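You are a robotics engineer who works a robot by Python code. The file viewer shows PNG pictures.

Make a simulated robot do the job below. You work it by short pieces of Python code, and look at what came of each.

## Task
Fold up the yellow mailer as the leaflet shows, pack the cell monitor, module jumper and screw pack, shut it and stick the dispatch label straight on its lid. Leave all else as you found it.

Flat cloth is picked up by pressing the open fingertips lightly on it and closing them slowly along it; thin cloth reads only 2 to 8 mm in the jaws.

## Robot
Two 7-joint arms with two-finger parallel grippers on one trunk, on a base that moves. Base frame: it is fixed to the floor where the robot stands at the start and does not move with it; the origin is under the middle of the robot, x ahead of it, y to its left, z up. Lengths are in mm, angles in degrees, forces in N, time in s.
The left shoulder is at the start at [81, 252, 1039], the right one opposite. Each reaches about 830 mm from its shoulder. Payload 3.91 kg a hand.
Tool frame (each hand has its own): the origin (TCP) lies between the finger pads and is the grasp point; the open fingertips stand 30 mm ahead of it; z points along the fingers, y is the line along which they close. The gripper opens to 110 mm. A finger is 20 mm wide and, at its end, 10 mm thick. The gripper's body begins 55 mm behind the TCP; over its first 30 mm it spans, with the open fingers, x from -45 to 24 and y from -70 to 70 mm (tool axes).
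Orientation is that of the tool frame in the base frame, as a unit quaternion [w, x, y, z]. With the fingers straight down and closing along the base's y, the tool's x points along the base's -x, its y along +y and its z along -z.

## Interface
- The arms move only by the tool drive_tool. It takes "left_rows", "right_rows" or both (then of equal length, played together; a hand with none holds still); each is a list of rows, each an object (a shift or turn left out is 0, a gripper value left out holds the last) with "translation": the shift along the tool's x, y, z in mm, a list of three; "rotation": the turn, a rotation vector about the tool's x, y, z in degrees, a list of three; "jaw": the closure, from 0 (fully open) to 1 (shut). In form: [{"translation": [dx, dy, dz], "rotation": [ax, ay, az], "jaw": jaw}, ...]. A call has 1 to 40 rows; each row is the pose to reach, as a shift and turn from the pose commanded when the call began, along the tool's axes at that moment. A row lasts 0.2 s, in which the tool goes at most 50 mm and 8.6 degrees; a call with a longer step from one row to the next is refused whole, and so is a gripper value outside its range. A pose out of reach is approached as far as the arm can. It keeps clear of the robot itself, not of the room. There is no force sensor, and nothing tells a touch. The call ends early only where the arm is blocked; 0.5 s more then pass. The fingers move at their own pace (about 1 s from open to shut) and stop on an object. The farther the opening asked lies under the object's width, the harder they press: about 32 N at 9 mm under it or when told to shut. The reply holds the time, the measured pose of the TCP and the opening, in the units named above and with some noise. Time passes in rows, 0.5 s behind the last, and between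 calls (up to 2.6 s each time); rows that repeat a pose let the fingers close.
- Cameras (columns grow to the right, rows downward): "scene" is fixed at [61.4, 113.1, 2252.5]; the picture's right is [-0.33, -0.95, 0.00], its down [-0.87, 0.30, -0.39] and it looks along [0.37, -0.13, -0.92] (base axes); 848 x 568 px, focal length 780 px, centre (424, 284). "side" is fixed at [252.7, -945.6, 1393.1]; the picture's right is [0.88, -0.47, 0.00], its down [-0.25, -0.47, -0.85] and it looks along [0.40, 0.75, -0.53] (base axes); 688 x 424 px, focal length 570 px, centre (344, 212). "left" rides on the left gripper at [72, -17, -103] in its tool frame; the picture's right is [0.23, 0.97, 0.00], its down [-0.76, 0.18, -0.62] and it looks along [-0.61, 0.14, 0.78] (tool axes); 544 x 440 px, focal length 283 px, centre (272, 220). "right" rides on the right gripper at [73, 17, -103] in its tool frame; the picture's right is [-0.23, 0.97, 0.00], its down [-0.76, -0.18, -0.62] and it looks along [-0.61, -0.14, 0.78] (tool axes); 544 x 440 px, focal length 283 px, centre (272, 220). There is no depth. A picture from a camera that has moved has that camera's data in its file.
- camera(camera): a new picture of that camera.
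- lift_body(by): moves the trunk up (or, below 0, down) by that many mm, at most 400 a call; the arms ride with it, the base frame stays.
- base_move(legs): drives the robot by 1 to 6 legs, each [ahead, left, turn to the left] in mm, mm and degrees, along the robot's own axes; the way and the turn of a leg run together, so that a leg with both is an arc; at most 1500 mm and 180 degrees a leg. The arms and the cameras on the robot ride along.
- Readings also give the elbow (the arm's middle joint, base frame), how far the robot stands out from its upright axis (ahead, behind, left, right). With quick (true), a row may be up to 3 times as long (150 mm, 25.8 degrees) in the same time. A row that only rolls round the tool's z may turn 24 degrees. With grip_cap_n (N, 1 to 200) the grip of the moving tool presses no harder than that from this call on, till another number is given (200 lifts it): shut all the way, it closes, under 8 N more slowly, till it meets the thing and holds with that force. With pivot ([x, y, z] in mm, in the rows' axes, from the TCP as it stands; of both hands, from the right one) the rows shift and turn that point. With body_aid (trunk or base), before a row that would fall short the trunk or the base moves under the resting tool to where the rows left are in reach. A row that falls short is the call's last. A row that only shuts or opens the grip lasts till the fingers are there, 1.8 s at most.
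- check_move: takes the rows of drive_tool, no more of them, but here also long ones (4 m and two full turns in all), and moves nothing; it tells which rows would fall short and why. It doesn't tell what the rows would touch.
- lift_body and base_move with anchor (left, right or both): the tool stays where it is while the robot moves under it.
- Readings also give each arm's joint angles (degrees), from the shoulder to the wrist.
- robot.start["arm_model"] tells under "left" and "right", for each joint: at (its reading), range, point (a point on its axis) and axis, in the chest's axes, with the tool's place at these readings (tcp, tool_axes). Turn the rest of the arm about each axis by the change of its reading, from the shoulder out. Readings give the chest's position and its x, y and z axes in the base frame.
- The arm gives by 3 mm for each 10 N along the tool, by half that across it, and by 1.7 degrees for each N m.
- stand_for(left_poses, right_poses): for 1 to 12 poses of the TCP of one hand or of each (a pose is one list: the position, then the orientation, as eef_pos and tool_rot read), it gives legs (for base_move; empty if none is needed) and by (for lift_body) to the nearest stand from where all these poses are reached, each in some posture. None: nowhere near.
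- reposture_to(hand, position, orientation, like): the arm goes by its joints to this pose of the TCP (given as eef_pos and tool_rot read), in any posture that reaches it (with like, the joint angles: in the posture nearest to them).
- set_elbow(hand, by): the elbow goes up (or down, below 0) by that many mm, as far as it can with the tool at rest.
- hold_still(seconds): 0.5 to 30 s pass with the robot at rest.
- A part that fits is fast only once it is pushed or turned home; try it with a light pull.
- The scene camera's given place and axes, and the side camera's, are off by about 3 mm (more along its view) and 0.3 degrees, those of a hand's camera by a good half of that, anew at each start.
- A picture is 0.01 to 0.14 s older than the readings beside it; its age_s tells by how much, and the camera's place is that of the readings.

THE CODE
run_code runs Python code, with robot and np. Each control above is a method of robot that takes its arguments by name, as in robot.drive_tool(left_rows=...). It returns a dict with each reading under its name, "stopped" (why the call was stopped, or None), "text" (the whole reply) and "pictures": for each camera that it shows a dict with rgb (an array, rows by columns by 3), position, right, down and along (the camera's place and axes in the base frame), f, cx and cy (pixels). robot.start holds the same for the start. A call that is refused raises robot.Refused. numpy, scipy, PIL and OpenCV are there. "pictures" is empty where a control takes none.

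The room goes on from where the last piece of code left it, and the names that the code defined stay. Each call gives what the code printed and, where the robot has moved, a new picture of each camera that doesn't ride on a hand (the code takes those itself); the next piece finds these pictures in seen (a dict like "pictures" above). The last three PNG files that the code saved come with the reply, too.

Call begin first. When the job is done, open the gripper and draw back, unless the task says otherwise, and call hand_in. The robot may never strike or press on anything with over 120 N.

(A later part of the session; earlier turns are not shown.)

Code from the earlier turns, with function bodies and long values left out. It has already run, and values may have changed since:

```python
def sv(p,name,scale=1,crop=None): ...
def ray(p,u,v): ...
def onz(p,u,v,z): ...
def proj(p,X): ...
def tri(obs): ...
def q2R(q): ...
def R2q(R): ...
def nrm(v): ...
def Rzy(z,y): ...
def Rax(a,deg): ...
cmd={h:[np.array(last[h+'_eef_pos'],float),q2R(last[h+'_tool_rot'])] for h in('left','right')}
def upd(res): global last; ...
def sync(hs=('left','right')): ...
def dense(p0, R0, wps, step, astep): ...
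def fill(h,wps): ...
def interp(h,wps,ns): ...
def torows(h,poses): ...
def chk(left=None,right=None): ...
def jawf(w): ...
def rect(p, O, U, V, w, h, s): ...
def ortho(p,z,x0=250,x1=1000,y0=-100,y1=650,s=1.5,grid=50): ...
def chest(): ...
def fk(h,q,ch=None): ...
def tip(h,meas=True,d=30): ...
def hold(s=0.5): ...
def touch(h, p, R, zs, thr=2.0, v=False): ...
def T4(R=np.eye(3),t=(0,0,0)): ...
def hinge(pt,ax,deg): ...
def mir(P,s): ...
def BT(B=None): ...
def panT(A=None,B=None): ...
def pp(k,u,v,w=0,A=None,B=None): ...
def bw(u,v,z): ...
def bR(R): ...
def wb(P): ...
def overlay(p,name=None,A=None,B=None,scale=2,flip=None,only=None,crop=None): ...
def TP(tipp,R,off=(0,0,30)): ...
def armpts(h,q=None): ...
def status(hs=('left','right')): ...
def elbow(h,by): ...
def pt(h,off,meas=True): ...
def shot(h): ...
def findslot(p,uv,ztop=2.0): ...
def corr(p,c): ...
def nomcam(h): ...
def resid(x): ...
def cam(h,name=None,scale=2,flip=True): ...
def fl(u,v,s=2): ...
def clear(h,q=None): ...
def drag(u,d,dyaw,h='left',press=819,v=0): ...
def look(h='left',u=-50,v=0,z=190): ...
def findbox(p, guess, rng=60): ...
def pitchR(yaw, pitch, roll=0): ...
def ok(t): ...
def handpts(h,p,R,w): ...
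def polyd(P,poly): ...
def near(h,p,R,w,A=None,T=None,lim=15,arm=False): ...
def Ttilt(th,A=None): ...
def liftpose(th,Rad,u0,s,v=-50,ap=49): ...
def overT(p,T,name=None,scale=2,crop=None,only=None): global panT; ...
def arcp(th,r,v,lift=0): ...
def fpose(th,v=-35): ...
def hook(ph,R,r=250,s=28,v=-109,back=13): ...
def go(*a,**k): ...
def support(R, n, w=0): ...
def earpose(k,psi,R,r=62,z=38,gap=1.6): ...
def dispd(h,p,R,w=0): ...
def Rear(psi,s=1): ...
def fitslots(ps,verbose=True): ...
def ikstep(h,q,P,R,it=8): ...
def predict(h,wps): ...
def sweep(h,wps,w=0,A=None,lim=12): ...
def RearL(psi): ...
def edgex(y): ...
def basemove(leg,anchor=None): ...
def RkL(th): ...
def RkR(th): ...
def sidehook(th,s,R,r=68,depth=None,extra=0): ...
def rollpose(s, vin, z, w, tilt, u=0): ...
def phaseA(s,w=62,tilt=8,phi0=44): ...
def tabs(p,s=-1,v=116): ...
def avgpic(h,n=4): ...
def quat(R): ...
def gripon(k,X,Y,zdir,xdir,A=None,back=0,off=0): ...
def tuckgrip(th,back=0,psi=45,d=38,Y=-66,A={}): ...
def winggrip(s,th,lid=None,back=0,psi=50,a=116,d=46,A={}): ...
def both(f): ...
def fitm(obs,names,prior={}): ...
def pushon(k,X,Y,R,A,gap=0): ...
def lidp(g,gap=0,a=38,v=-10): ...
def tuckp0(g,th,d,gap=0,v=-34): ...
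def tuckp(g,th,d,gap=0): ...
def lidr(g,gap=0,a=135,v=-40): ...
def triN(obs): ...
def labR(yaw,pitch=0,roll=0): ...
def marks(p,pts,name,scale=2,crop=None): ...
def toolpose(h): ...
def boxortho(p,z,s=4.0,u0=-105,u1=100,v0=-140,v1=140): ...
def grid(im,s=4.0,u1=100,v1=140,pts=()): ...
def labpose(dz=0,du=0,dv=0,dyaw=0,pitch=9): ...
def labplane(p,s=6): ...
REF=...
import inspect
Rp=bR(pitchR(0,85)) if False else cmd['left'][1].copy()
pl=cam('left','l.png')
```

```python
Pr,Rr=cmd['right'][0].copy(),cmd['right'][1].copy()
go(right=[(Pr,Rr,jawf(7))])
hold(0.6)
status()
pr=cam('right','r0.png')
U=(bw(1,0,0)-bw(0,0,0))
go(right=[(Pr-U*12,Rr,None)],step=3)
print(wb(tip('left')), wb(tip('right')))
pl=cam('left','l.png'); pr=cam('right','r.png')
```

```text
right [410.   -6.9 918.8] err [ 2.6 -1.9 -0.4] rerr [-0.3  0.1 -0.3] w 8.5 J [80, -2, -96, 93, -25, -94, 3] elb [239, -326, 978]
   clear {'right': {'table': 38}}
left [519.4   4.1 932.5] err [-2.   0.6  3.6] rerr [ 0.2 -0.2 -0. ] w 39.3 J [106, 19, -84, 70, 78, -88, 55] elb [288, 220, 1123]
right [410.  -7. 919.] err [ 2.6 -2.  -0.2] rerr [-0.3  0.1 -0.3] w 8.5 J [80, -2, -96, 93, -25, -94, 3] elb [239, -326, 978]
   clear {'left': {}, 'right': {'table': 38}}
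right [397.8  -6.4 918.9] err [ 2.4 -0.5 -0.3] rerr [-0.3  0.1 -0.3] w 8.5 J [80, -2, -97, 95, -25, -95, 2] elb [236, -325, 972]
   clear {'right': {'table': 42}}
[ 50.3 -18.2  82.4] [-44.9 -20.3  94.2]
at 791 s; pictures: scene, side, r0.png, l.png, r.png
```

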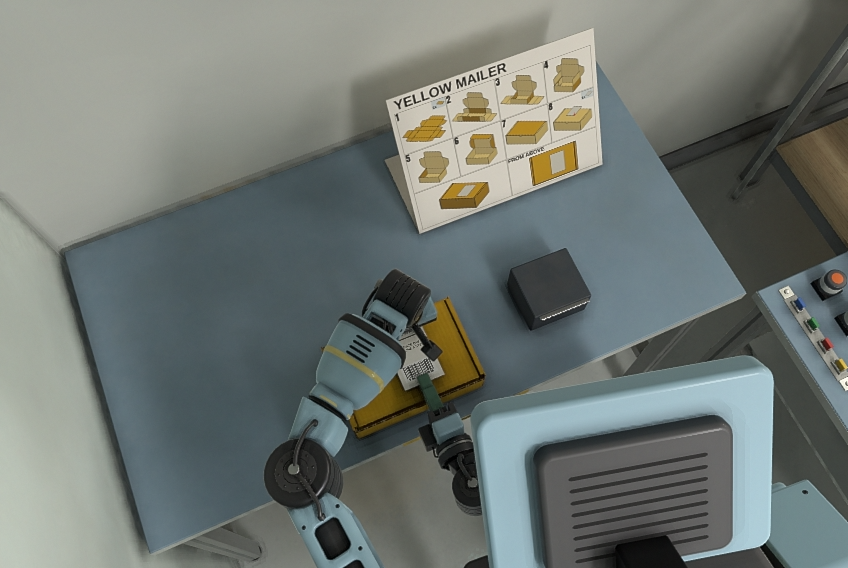

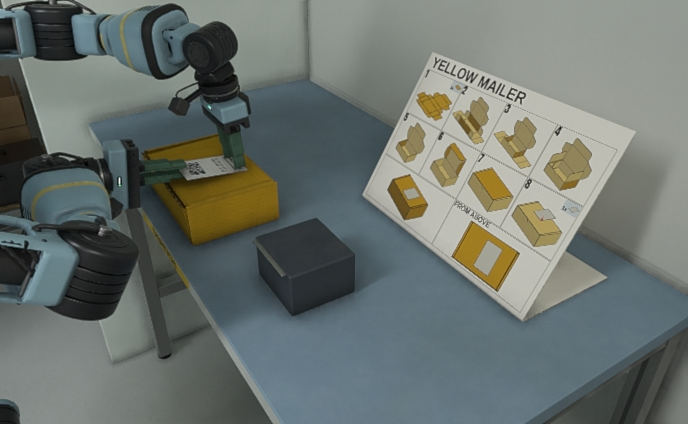

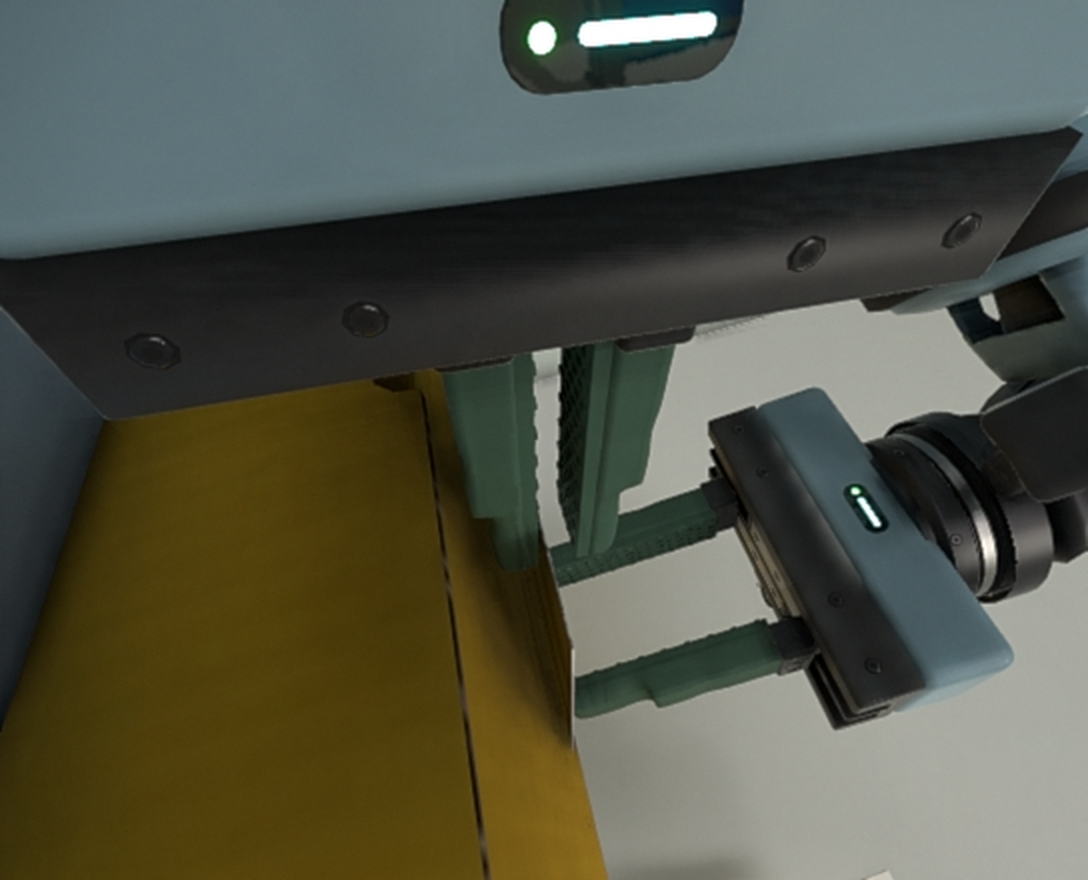

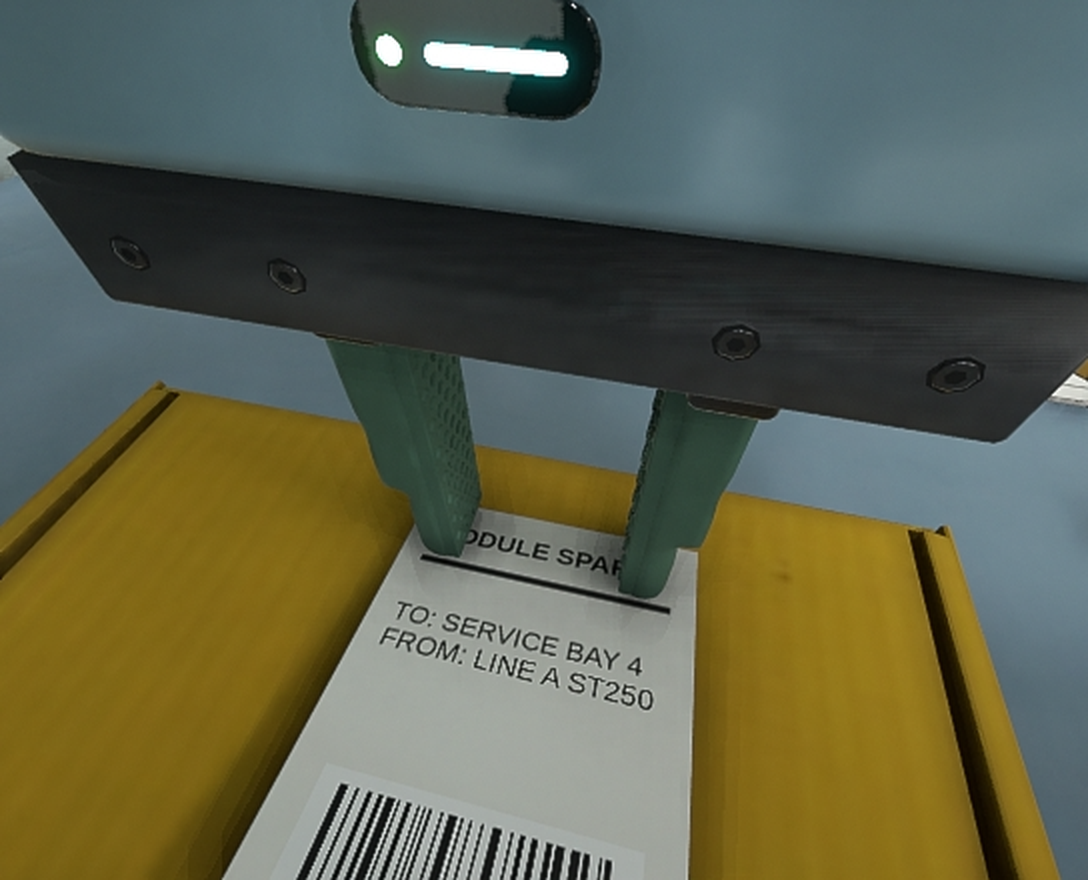

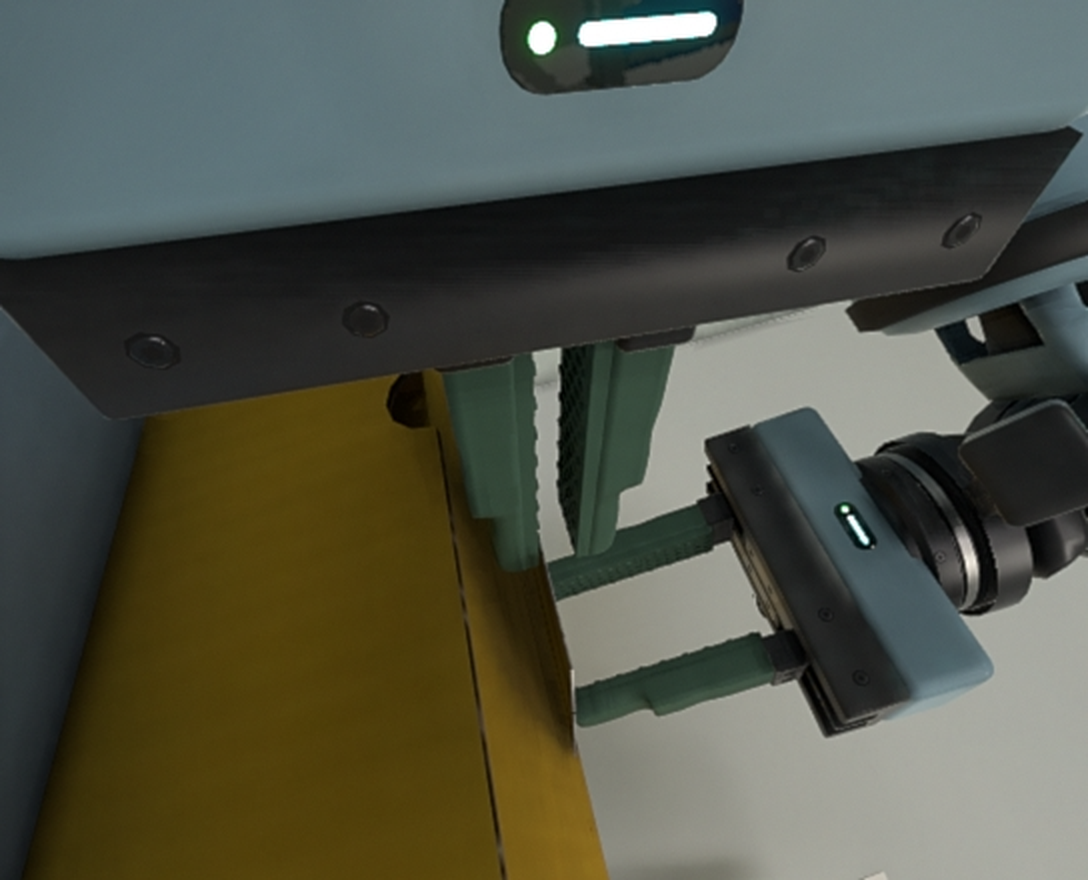

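```python
go(right=[(Pr-U*26,Rr,None)],step=3)
hold(0.5)
go(right=[(Pr-U*60,Rr,None)],step=10)
print(wb(tip('left')), wb(tip('right')))
pl=cam('left','l.png'); pr=cam('right','r.png')
```

```text
right [383.   -6.8 920.1] err [1.5 0.  0.9] rerr [-0.3  0.1 -0.3] w 8.2 J [79, -2, -97, 97, -26, -98, 2] elb [231, -325, 972]
   clear {'right': {'table': 50}}
right [349.4  -9.3 917.7] err [ 1.8 -0.  -1.5] rerr [-0.3  0.1 -0.3] w 8.2 J [78, -2, -100, 102, -28, -103, 1] elb [227, -323, 963]
   clear {'right': {}}
[ 51.2 -19.6  80.3] [-93.4 -19.8  93. ]
at 794 s; pictures: scene, side, l.png, r.png
```

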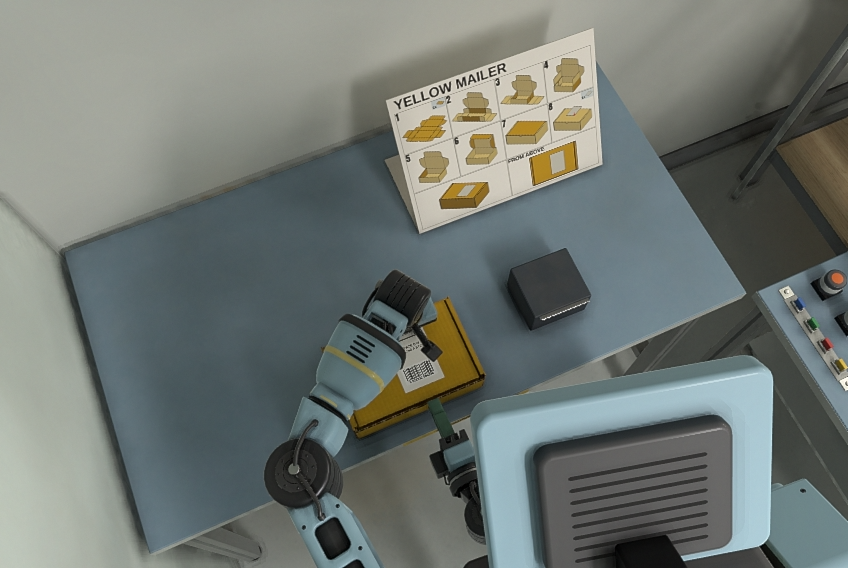

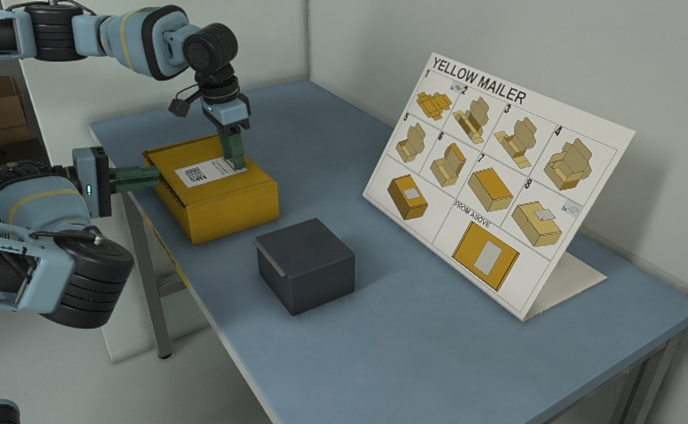

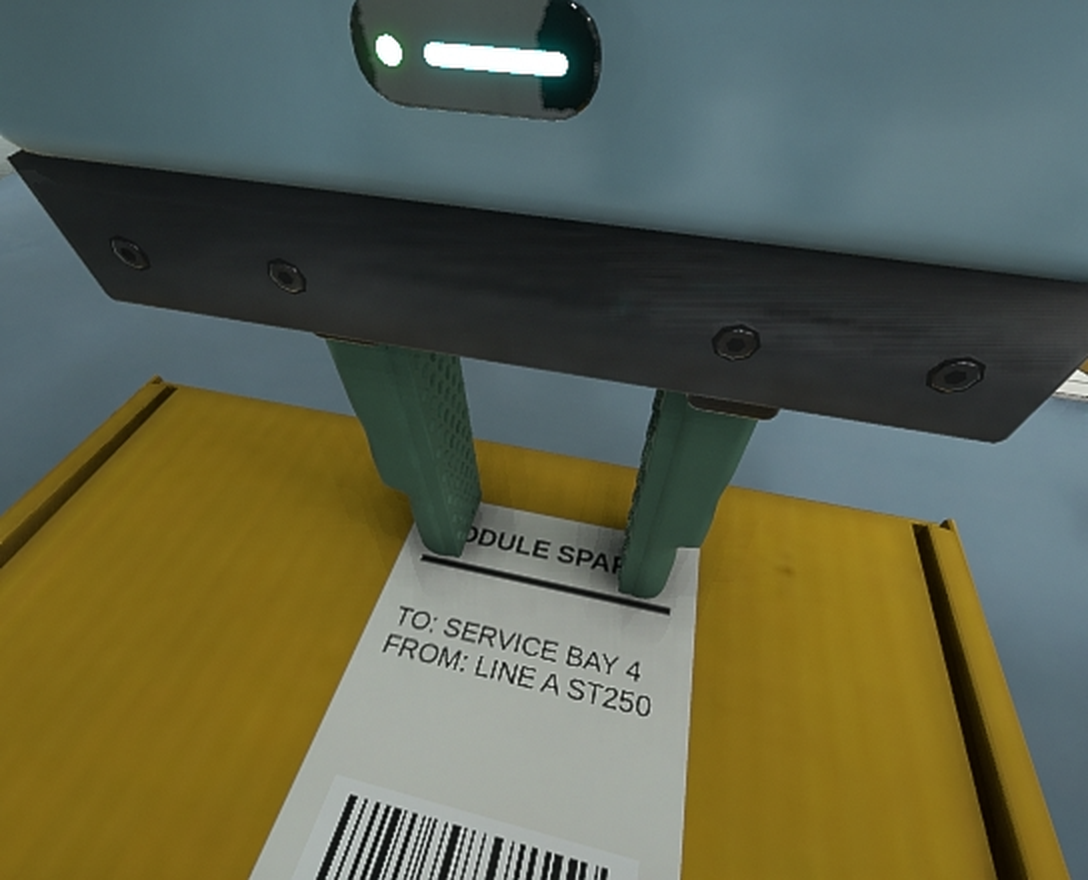

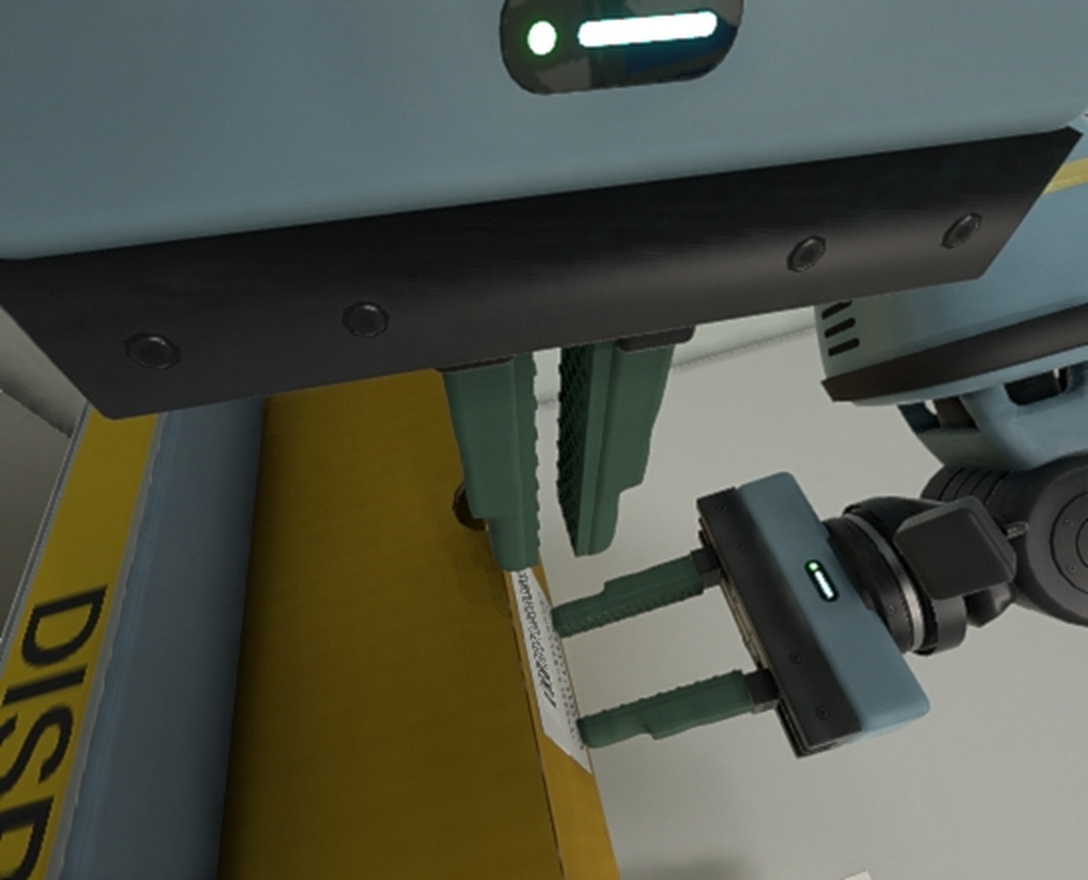

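```python
go(left=[(TP(bw(52,-19,100),Rp),Rp,None)],step=6)
V=(bw(0,1,0)-bw(0,0,0))
wps=[(Pr-U*60+np.array([0,0,30]),Rr,None),(Pr-U*50-V*190+np.array([0,0,90]),Rr,None)]
print(chk(right=wps))
go(right=wps)
Rv=pitchR(0,88)
print(Rv, Rp)
```

```text
left [519.6   1.4 950.6] err [-1.8 -2.1  0.7] rerr [ 0.2 -0.2 -0. ] w 39.7 J [107, 20, -83, 71, 78, -90, 55] elb [288, 222, 1133]
   clear {'left': {}}
every row is in reach
right [ 370.9 -196.4 1010.4] err [-0.1  1.7  1.2] rerr [-0.3  0.1 -0.3] w 8.2 J [86, 32, -92, 136, -20, -100, -4] elb [228, -513, 1024]
   clear {'right': {}}
[[-1.  -0.1  0. ]
 [-0.1  1.   0. ]
 [-0.   0.  -1. ]] [[-1.  -0.1  0.1]
 [-0.1  1.   0. ]
 [-0.1  0.  -1. ]]
at 798 s; pictures: scene, side
```

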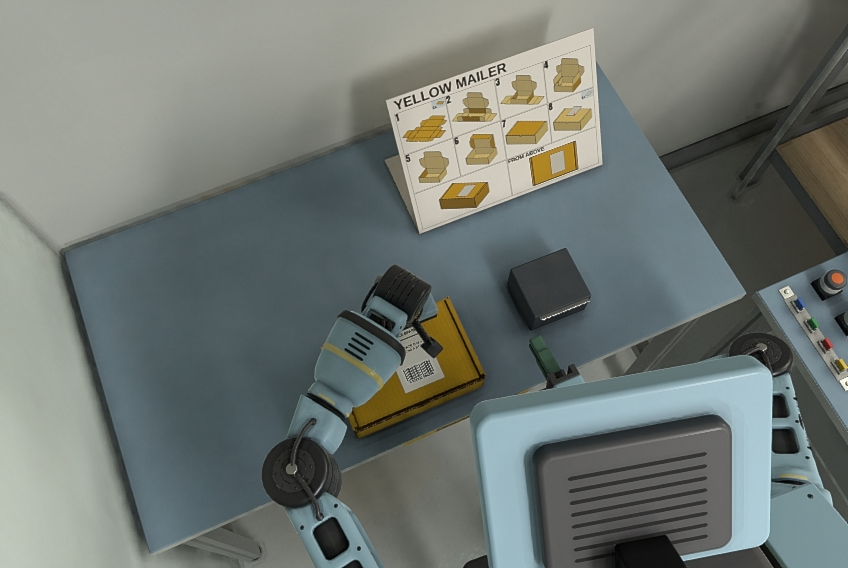

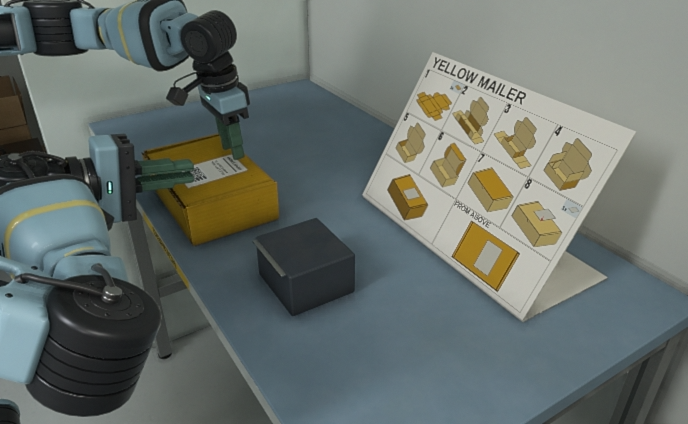

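```python
wps=[(TP(bw(40,-15,130),Rp),Rp,None),(TP(bw(-35,0,185),Rv),Rv,jawf(108))]
print(chk(left=wps))
go(left=wps)
hold(0.6)
p=avgpic('left')
print(REF)
im=boxortho(p,77.5)
im=grid(im,pts=REF) if True else im
sv(im,'o.png',1)
pl=cam('left','l.png')
```

```text
every row is in reach
left [ 432.4   16.5 1035.9] err [-2.4  0.1  0.9] rerr [ 0.3 -0.2 -0.1] w 107.8 J [113, 29, -78, 94, 88, -101, 69] elb [271, 273, 1164]
   clear {'left': {}}
[(-82.4, -126.2), (-82.4, 126.2), (82.4, -126.2), (82.4, 126.2), (-55.5, -57.7), (-55.5, 18.3), (58.5, -57.7), (58.5, 18.3), (82.4, 0), (82.4, 100), (82.4, -100)]
at 800 s; pictures: scene, side, o.png, l.png
```

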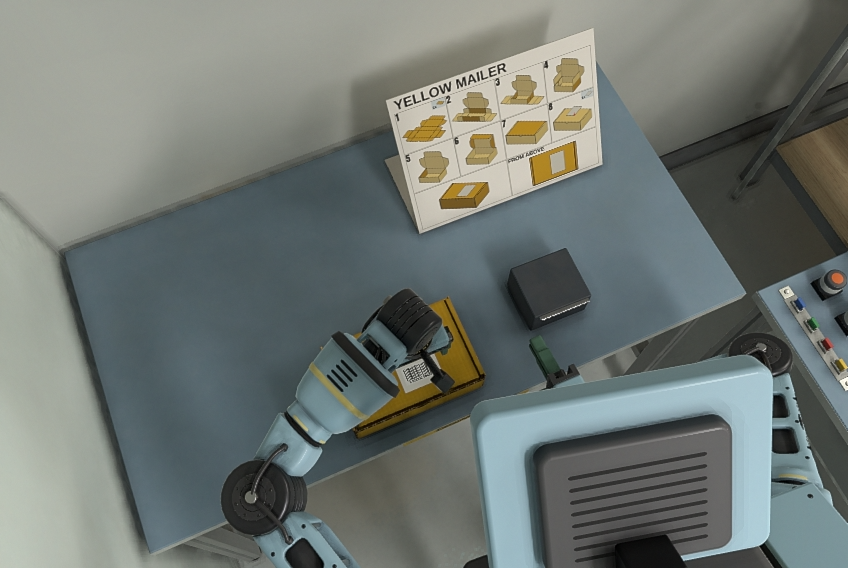

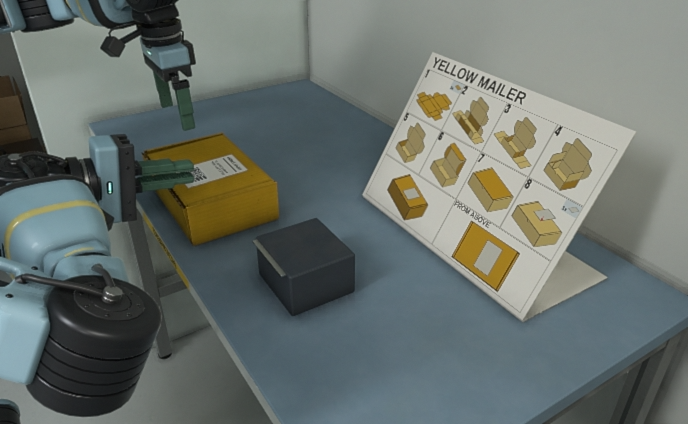

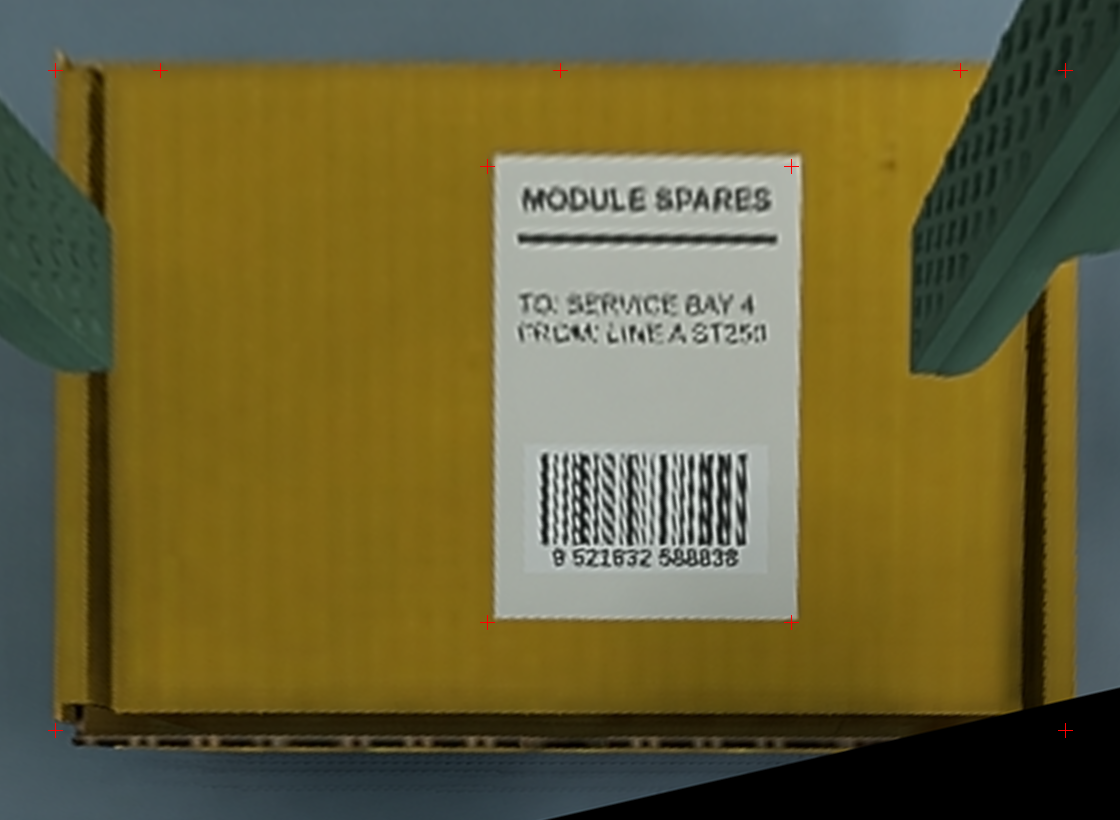

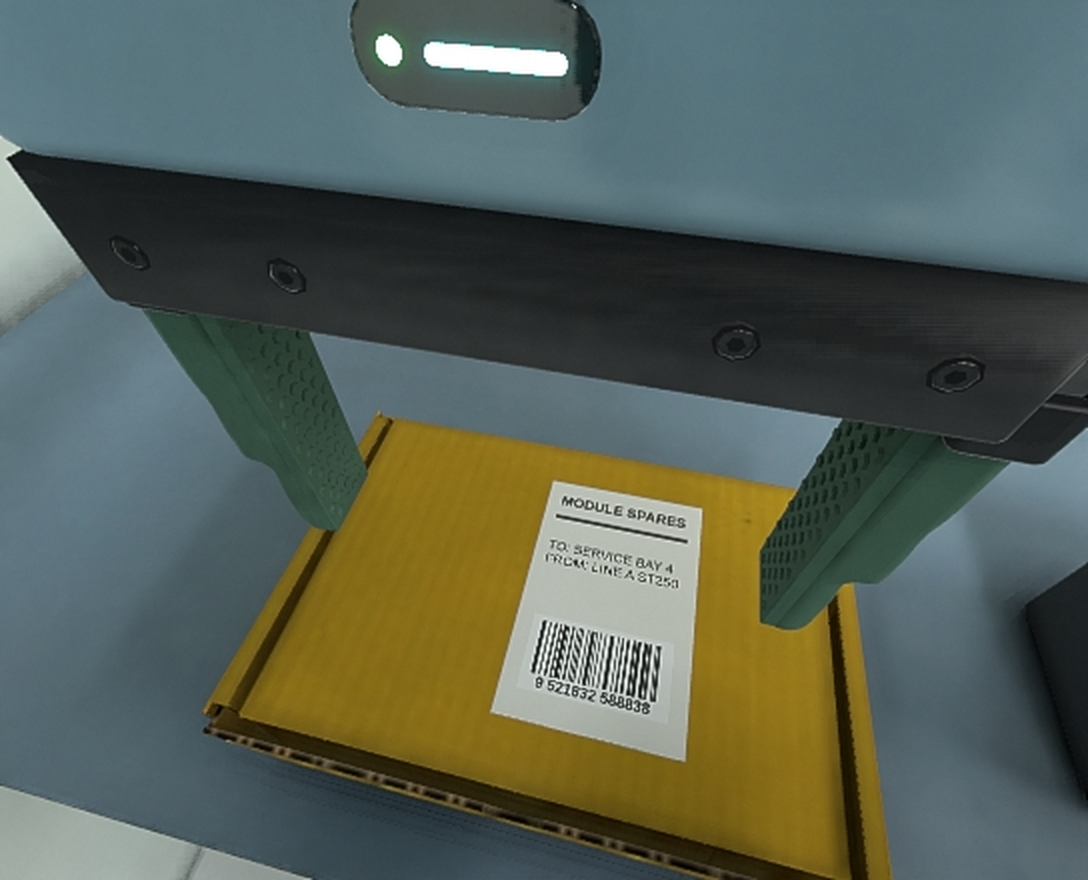

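```python
Rq=pitchR(0,88)
def press(u,v,zc,w,d=5):
    go(left=[(TP(bw(u,v,95),Rq),Rq,jawf(w))])
    go(left=[(TP(bw(u,v,zc+2),Rq),Rq,None)],step=6)
    go(left=[(TP(bw(u,v,zc-d),Rq),Rq,None)],step=2.5)
    hold(1.2)
    print('press',u,v,wb(tip('left')))
    go(left=[(TP(bw(u,v,95),Rq),Rq,None)],step=8)
go(left=[(TP(bw(3,-19.5,120),Rq),Rq,jawf(6))])
press(3,-19.5,78.5,6)
pl=cam('left','l.png')
```

```text
left [471.4  -0.8 972. ] err [-2.7 -0.4  2. ] rerr [ 0.3 -0.2 -0.1] w 6.6 J [108, 24, -81, 83, 82, -95, 63] elb [280, 245, 1133]
   clear {'left': {}}
left [471.1   0.3 946. ] err [-3.   0.7  1. ] rerr [ 0.3 -0.2 -0.1] w 6.6 J [106, 24, -83, 83, 80, -92, 63] elb [282, 244, 1122]
   clear {'left': {}}
left [470.8  -1.  930.9] err [-3.3 -0.6  0.4] rerr [ 0.3 -0.2 -0.1] w 6.6 J [105, 24, -84, 82, 79, -91, 62] elb [283, 242, 1117]
   clear {'left': {}}
left [471.1  -2.4 927.8] err [-3.  -2.   4.3] rerr [ 0.2 -0.3 -0.1] w 6.6 J [104, 24, -84, 82, 79, -90, 62] elb [280, 243, 1114]
   clear {'left': {}}
press 3 -19.5 [ -0.  -21.2  77.8]
left [471.7  -1.7 946.4] err [-2.4 -1.3  1.4] rerr [ 0.2 -0.2 -0.1] w 6.6 J [106, 24, -83, 83, 80, -92, 62] elb [278, 245, 1123]
   clear {'left': {}}
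at 805 s; pictures: scene, side, l.png
```

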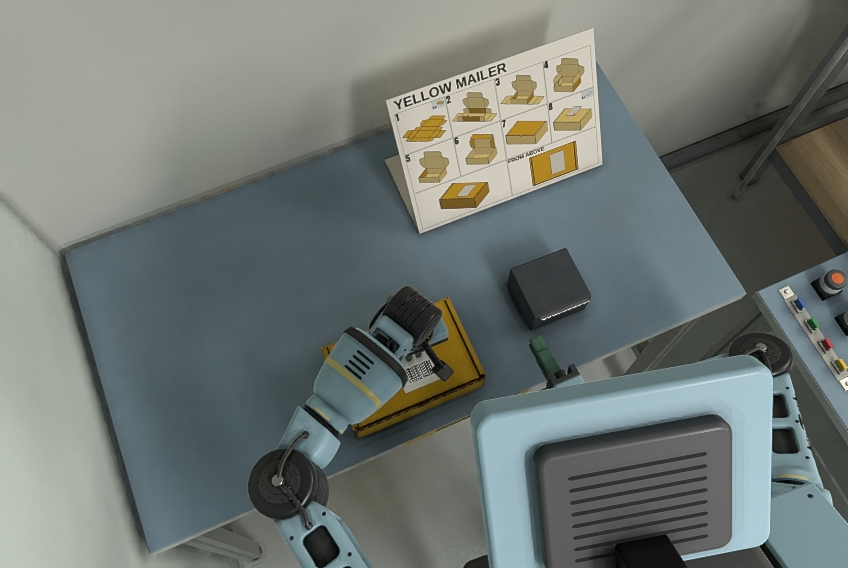

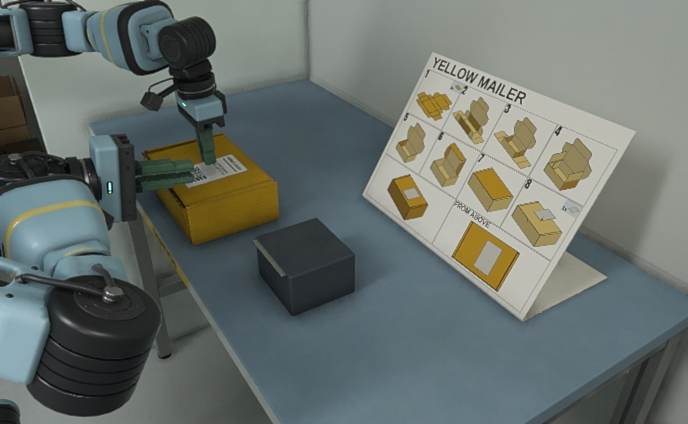

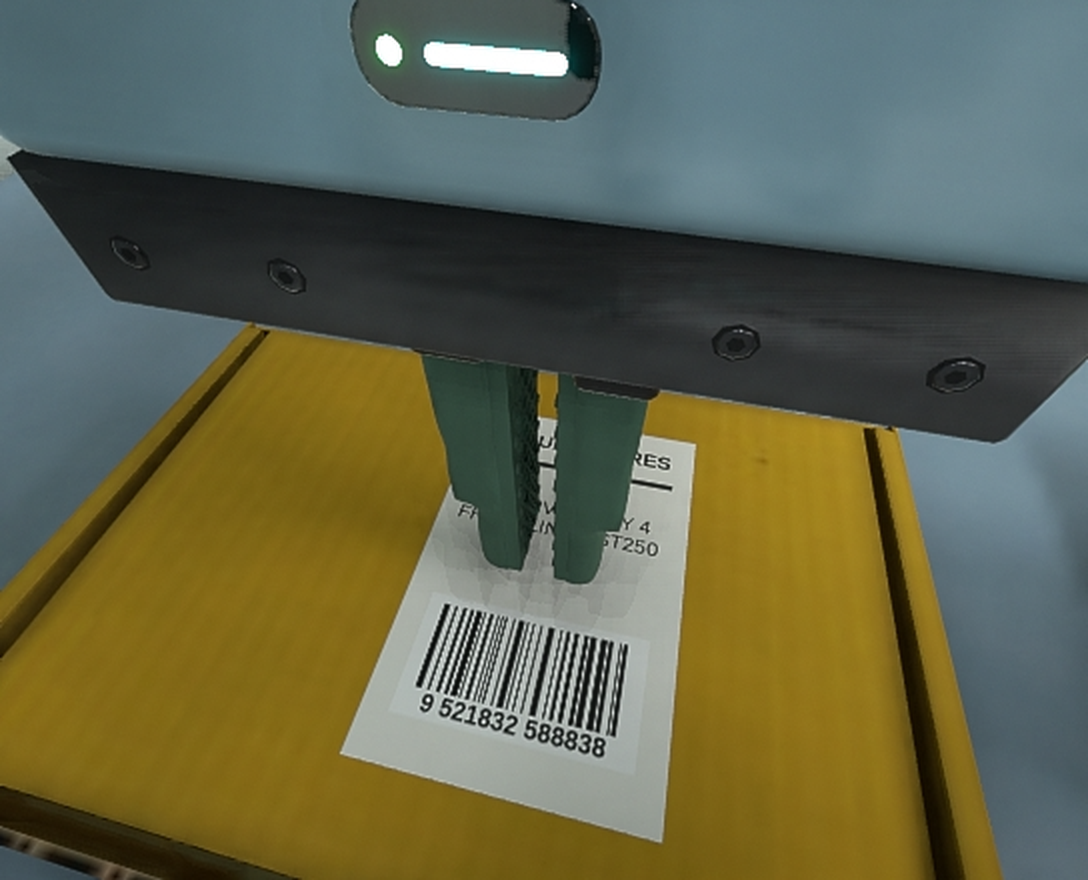

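```python
import io,contextlib
def qpress(*a,**k):
    b=io.StringIO()
    with contextlib.redirect_stdout(b):
        press(*a,**k)
    print([l for l in b.getvalue().splitlines() if l.startswith('press')])
qpress(3,-19,77.8,48,6)
qpress(-38,-19,76.8,48,6)
qpress(-38,-19,76.8,6,5)
qpress(47,-19,79,48,6)
qpress(47,-19,79,6,5)
pl=cam('left','l.png')
```

```text
['press 3 -19 [  0.8 -19.6  78.9]']
['press -38 -19 [-39.8 -19.5  77.5]']
['press -38 -19 [-40.2 -20.   75.8]']
['press 47 -19 [ 45.  -21.5  78.9]']
['press 47 -19 [ 44.3 -19.5  80. ]']
at 830 s; pictures: scene, side, l.png
```

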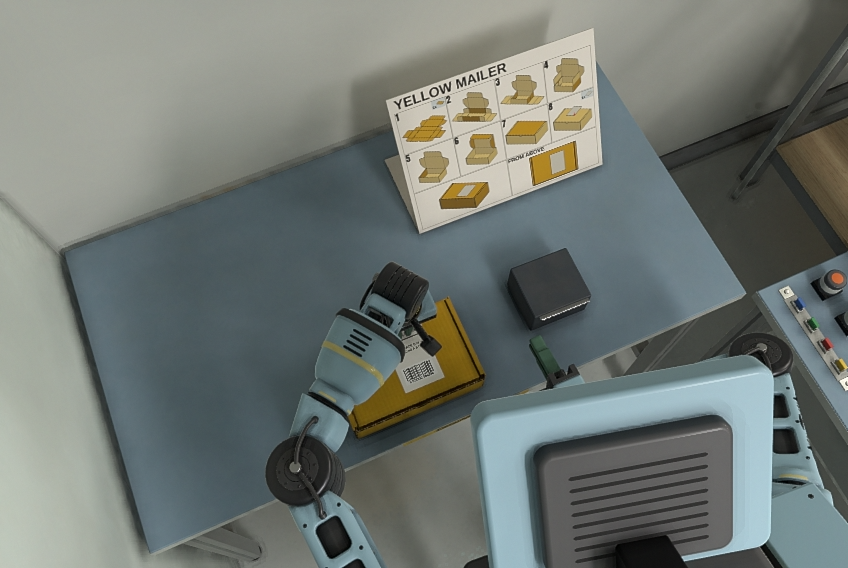

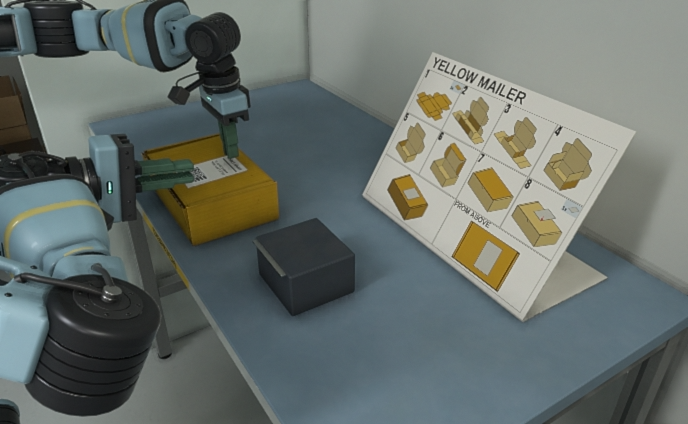

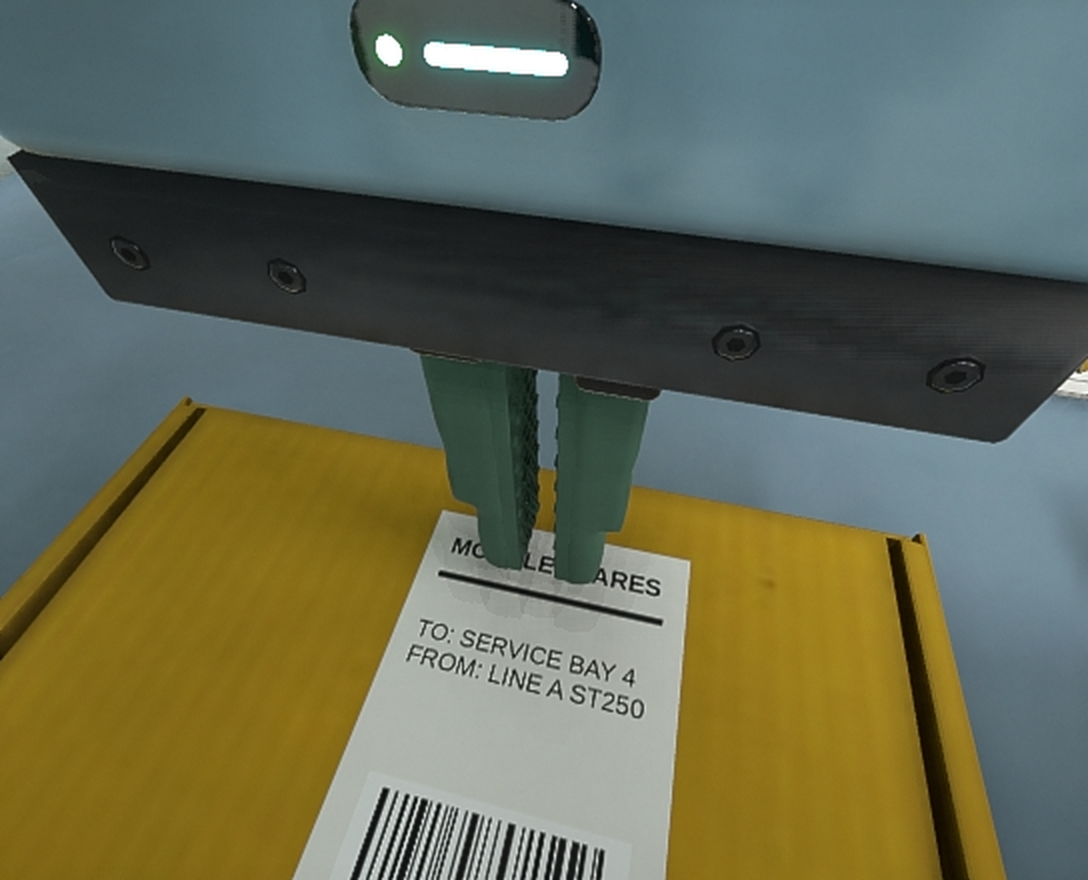

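```python
go(left=[(TP(bw(15,-19,95),Rq),Rq,jawf(40))])
go(left=[(TP(bw(15,-19,76.8),Rq),Rq,None)],step=4)
print(wb(tip('left')))
a=avgpic('left')
go(left=[(TP(bw(20,-19,76.8),Rq),Rq,None)],step=1)
print(wb(tip('left')))
b=avgpic('left')
from PIL import Image
A=np.array(a['rgb']).astype(float);B=np.array(b['rgb']).astype(float)
Image.fromarray(np.hstack([A,B]).clip(0,255).astype(np.uint8)).resize((1632,660),Image.LANCZOS).save('ab.png')
D=np.abs(A-B).sum(2)
Image.fromarray((D*2).clip(0,255).astype(np.uint8)).resize((1088,880)).save('d.png')
```

```text
left [483.5  -0.4 945. ] err [-2.5 -1.4  0. ] rerr [ 0.2 -0.2 -0.1] w 40.1 J [106, 22, -82, 79, 80, -92, 60] elb [283, 236, 1127]
   clear {'left': {}}
left [484.5  -1.1 928.2] err [-1.5 -2.1  1.4] rerr [ 0.2 -0.2 -0.1] w 40.1 J [104, 22, -83, 78, 79, -90, 60] elb [280, 236, 1118]
   clear {'left': {}}
[ 13.4 -20.9  78.2]
left [488.    0.2 929.1] err [-3.  -1.1  2.3] rerr [ 0.   0.1 -0.2] w 40.1 J [104, 22, -83, 77, 79, -91, 59] elb [279, 235, 1117]
   clear {'left': {}}
[ 16.9 -19.9  79.1]
at 833 s; pictures: scene, side, ab.png, d.png
```

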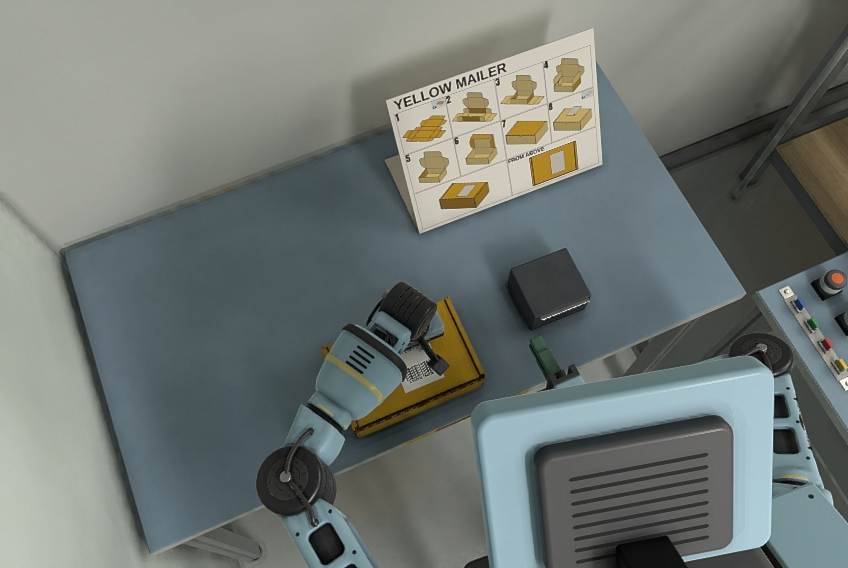

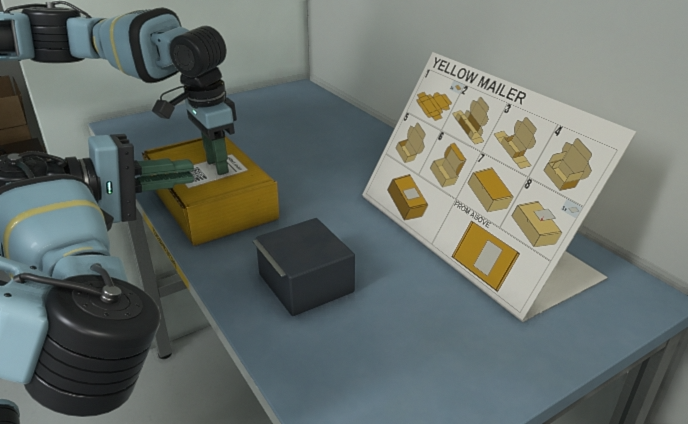

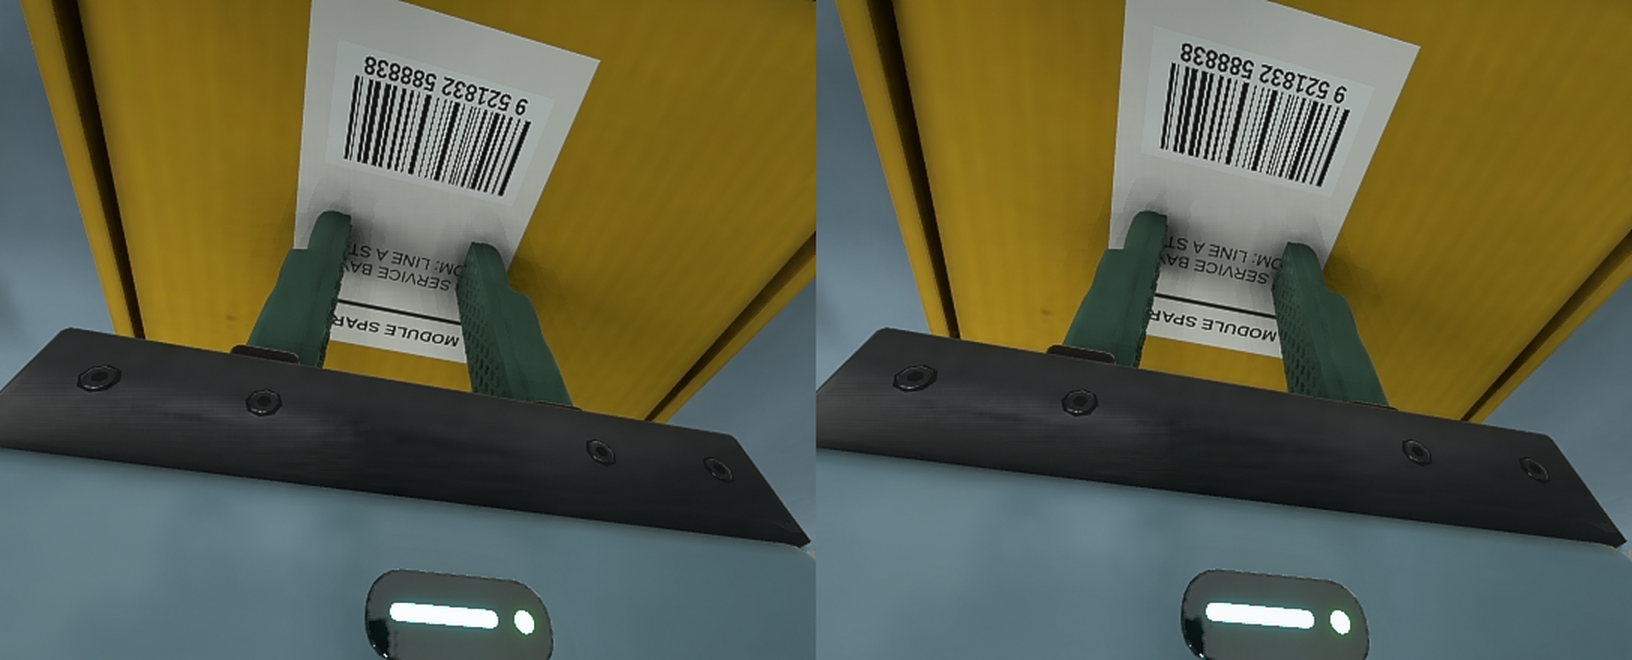

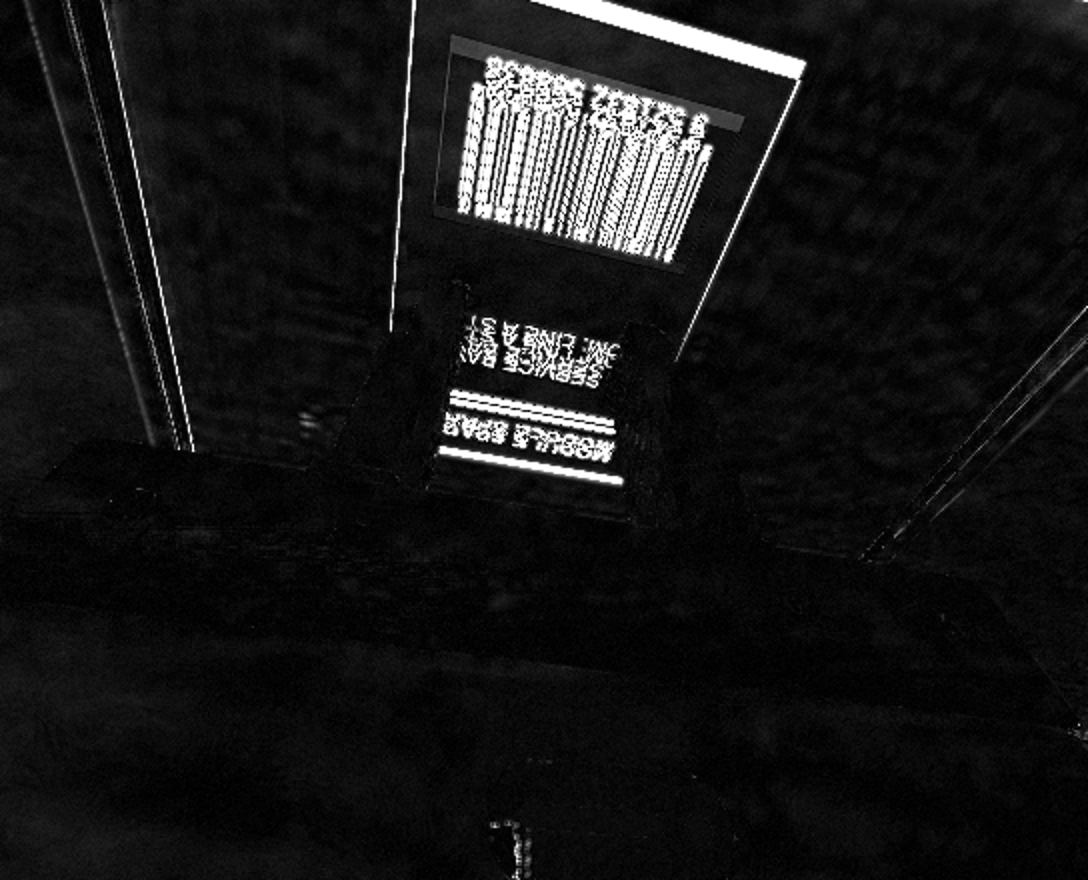

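```python
go(left=[(TP(bw(19,-19,100),Rq),Rq,None)],step=6)
go(left=[(TP(bw(-35,0,185),Rv),Rv,0.0)])
hold(1.0)
p=avgpic('left')
im=boxortho(p,77.5)
g=np.array(im).astype(float)
im2=grid(im,pts=REF)
sv(im2,'o.png',1)
# edge fits
print(g.shape)
bl=g[...,2]
def edge_x(rows,x0,x1,ch):
    out=[]
    for r in rows:
        s=np.abs(np.gradient(ch[r-3:r+4,x0:x1].mean(0)))
        w=np.clip(s-0.4*s.max(),0,None)
        out.append((r,x0+(w*np.arange(len(w))).sum()/w.sum()))
    out=np.array(out); k=np.polyfit(out[:,0],out[:,1],1); return np.degrees(np.arctan(k[0])),out[:,1].mean()
print('label L',edge_x(range(180,600,10),480,512,bl),'R',edge_x(range(180,600,10),785,815,bl))
print('label top',edge_x(range(520,780,10),135,175,bl.T),'bot',edge_x(range(520,780,10),600,640,bl.T))
print('box back',edge_x(range(160,950,10),45,85,bl.T))
print('lid front',edge_x(range(160,950,10),698,725,g[...,0].T))
pl=cam('left','l.png')
```

```text
left [488.5  -0.2 950.8] err [-1.5 -1.5  0.8] rerr [ 0.2  0.1 -0.2] w 40.1 J [107, 22, -83, 78, 81, -92, 59] elb [284, 237, 1131]
   clear {'left': {}}
left [ 432.5   14.5 1033.7] err [-2.3 -1.9 -1.3] rerr [ 0.3 -0.2 -0.1] w 109.6 J [113, 29, -79, 94, 88, -100, 69] elb [274, 275, 1164]
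   clear {'left': {}}
(820, 1120, 3)
label L (np.float64(0.15022372466310394), np.float64(495.1181378651364)) R (np.float64(-0.43785876145439123), np.float64(798.9936208233204))
label top (np.float64(0.03593074983518043), np.float64(160.4435540553711)) bot (np.float64(0.09149760491136405), np.float64(622.3621885921945))
box back (np.float64(-0.07562853889133901), np.float64(68.70039208967219))
lid front (np.float64(0.010326126631662316), np.float64(716.323466881586))
at 836 s; pictures: scene, side, o.png, l.png
```

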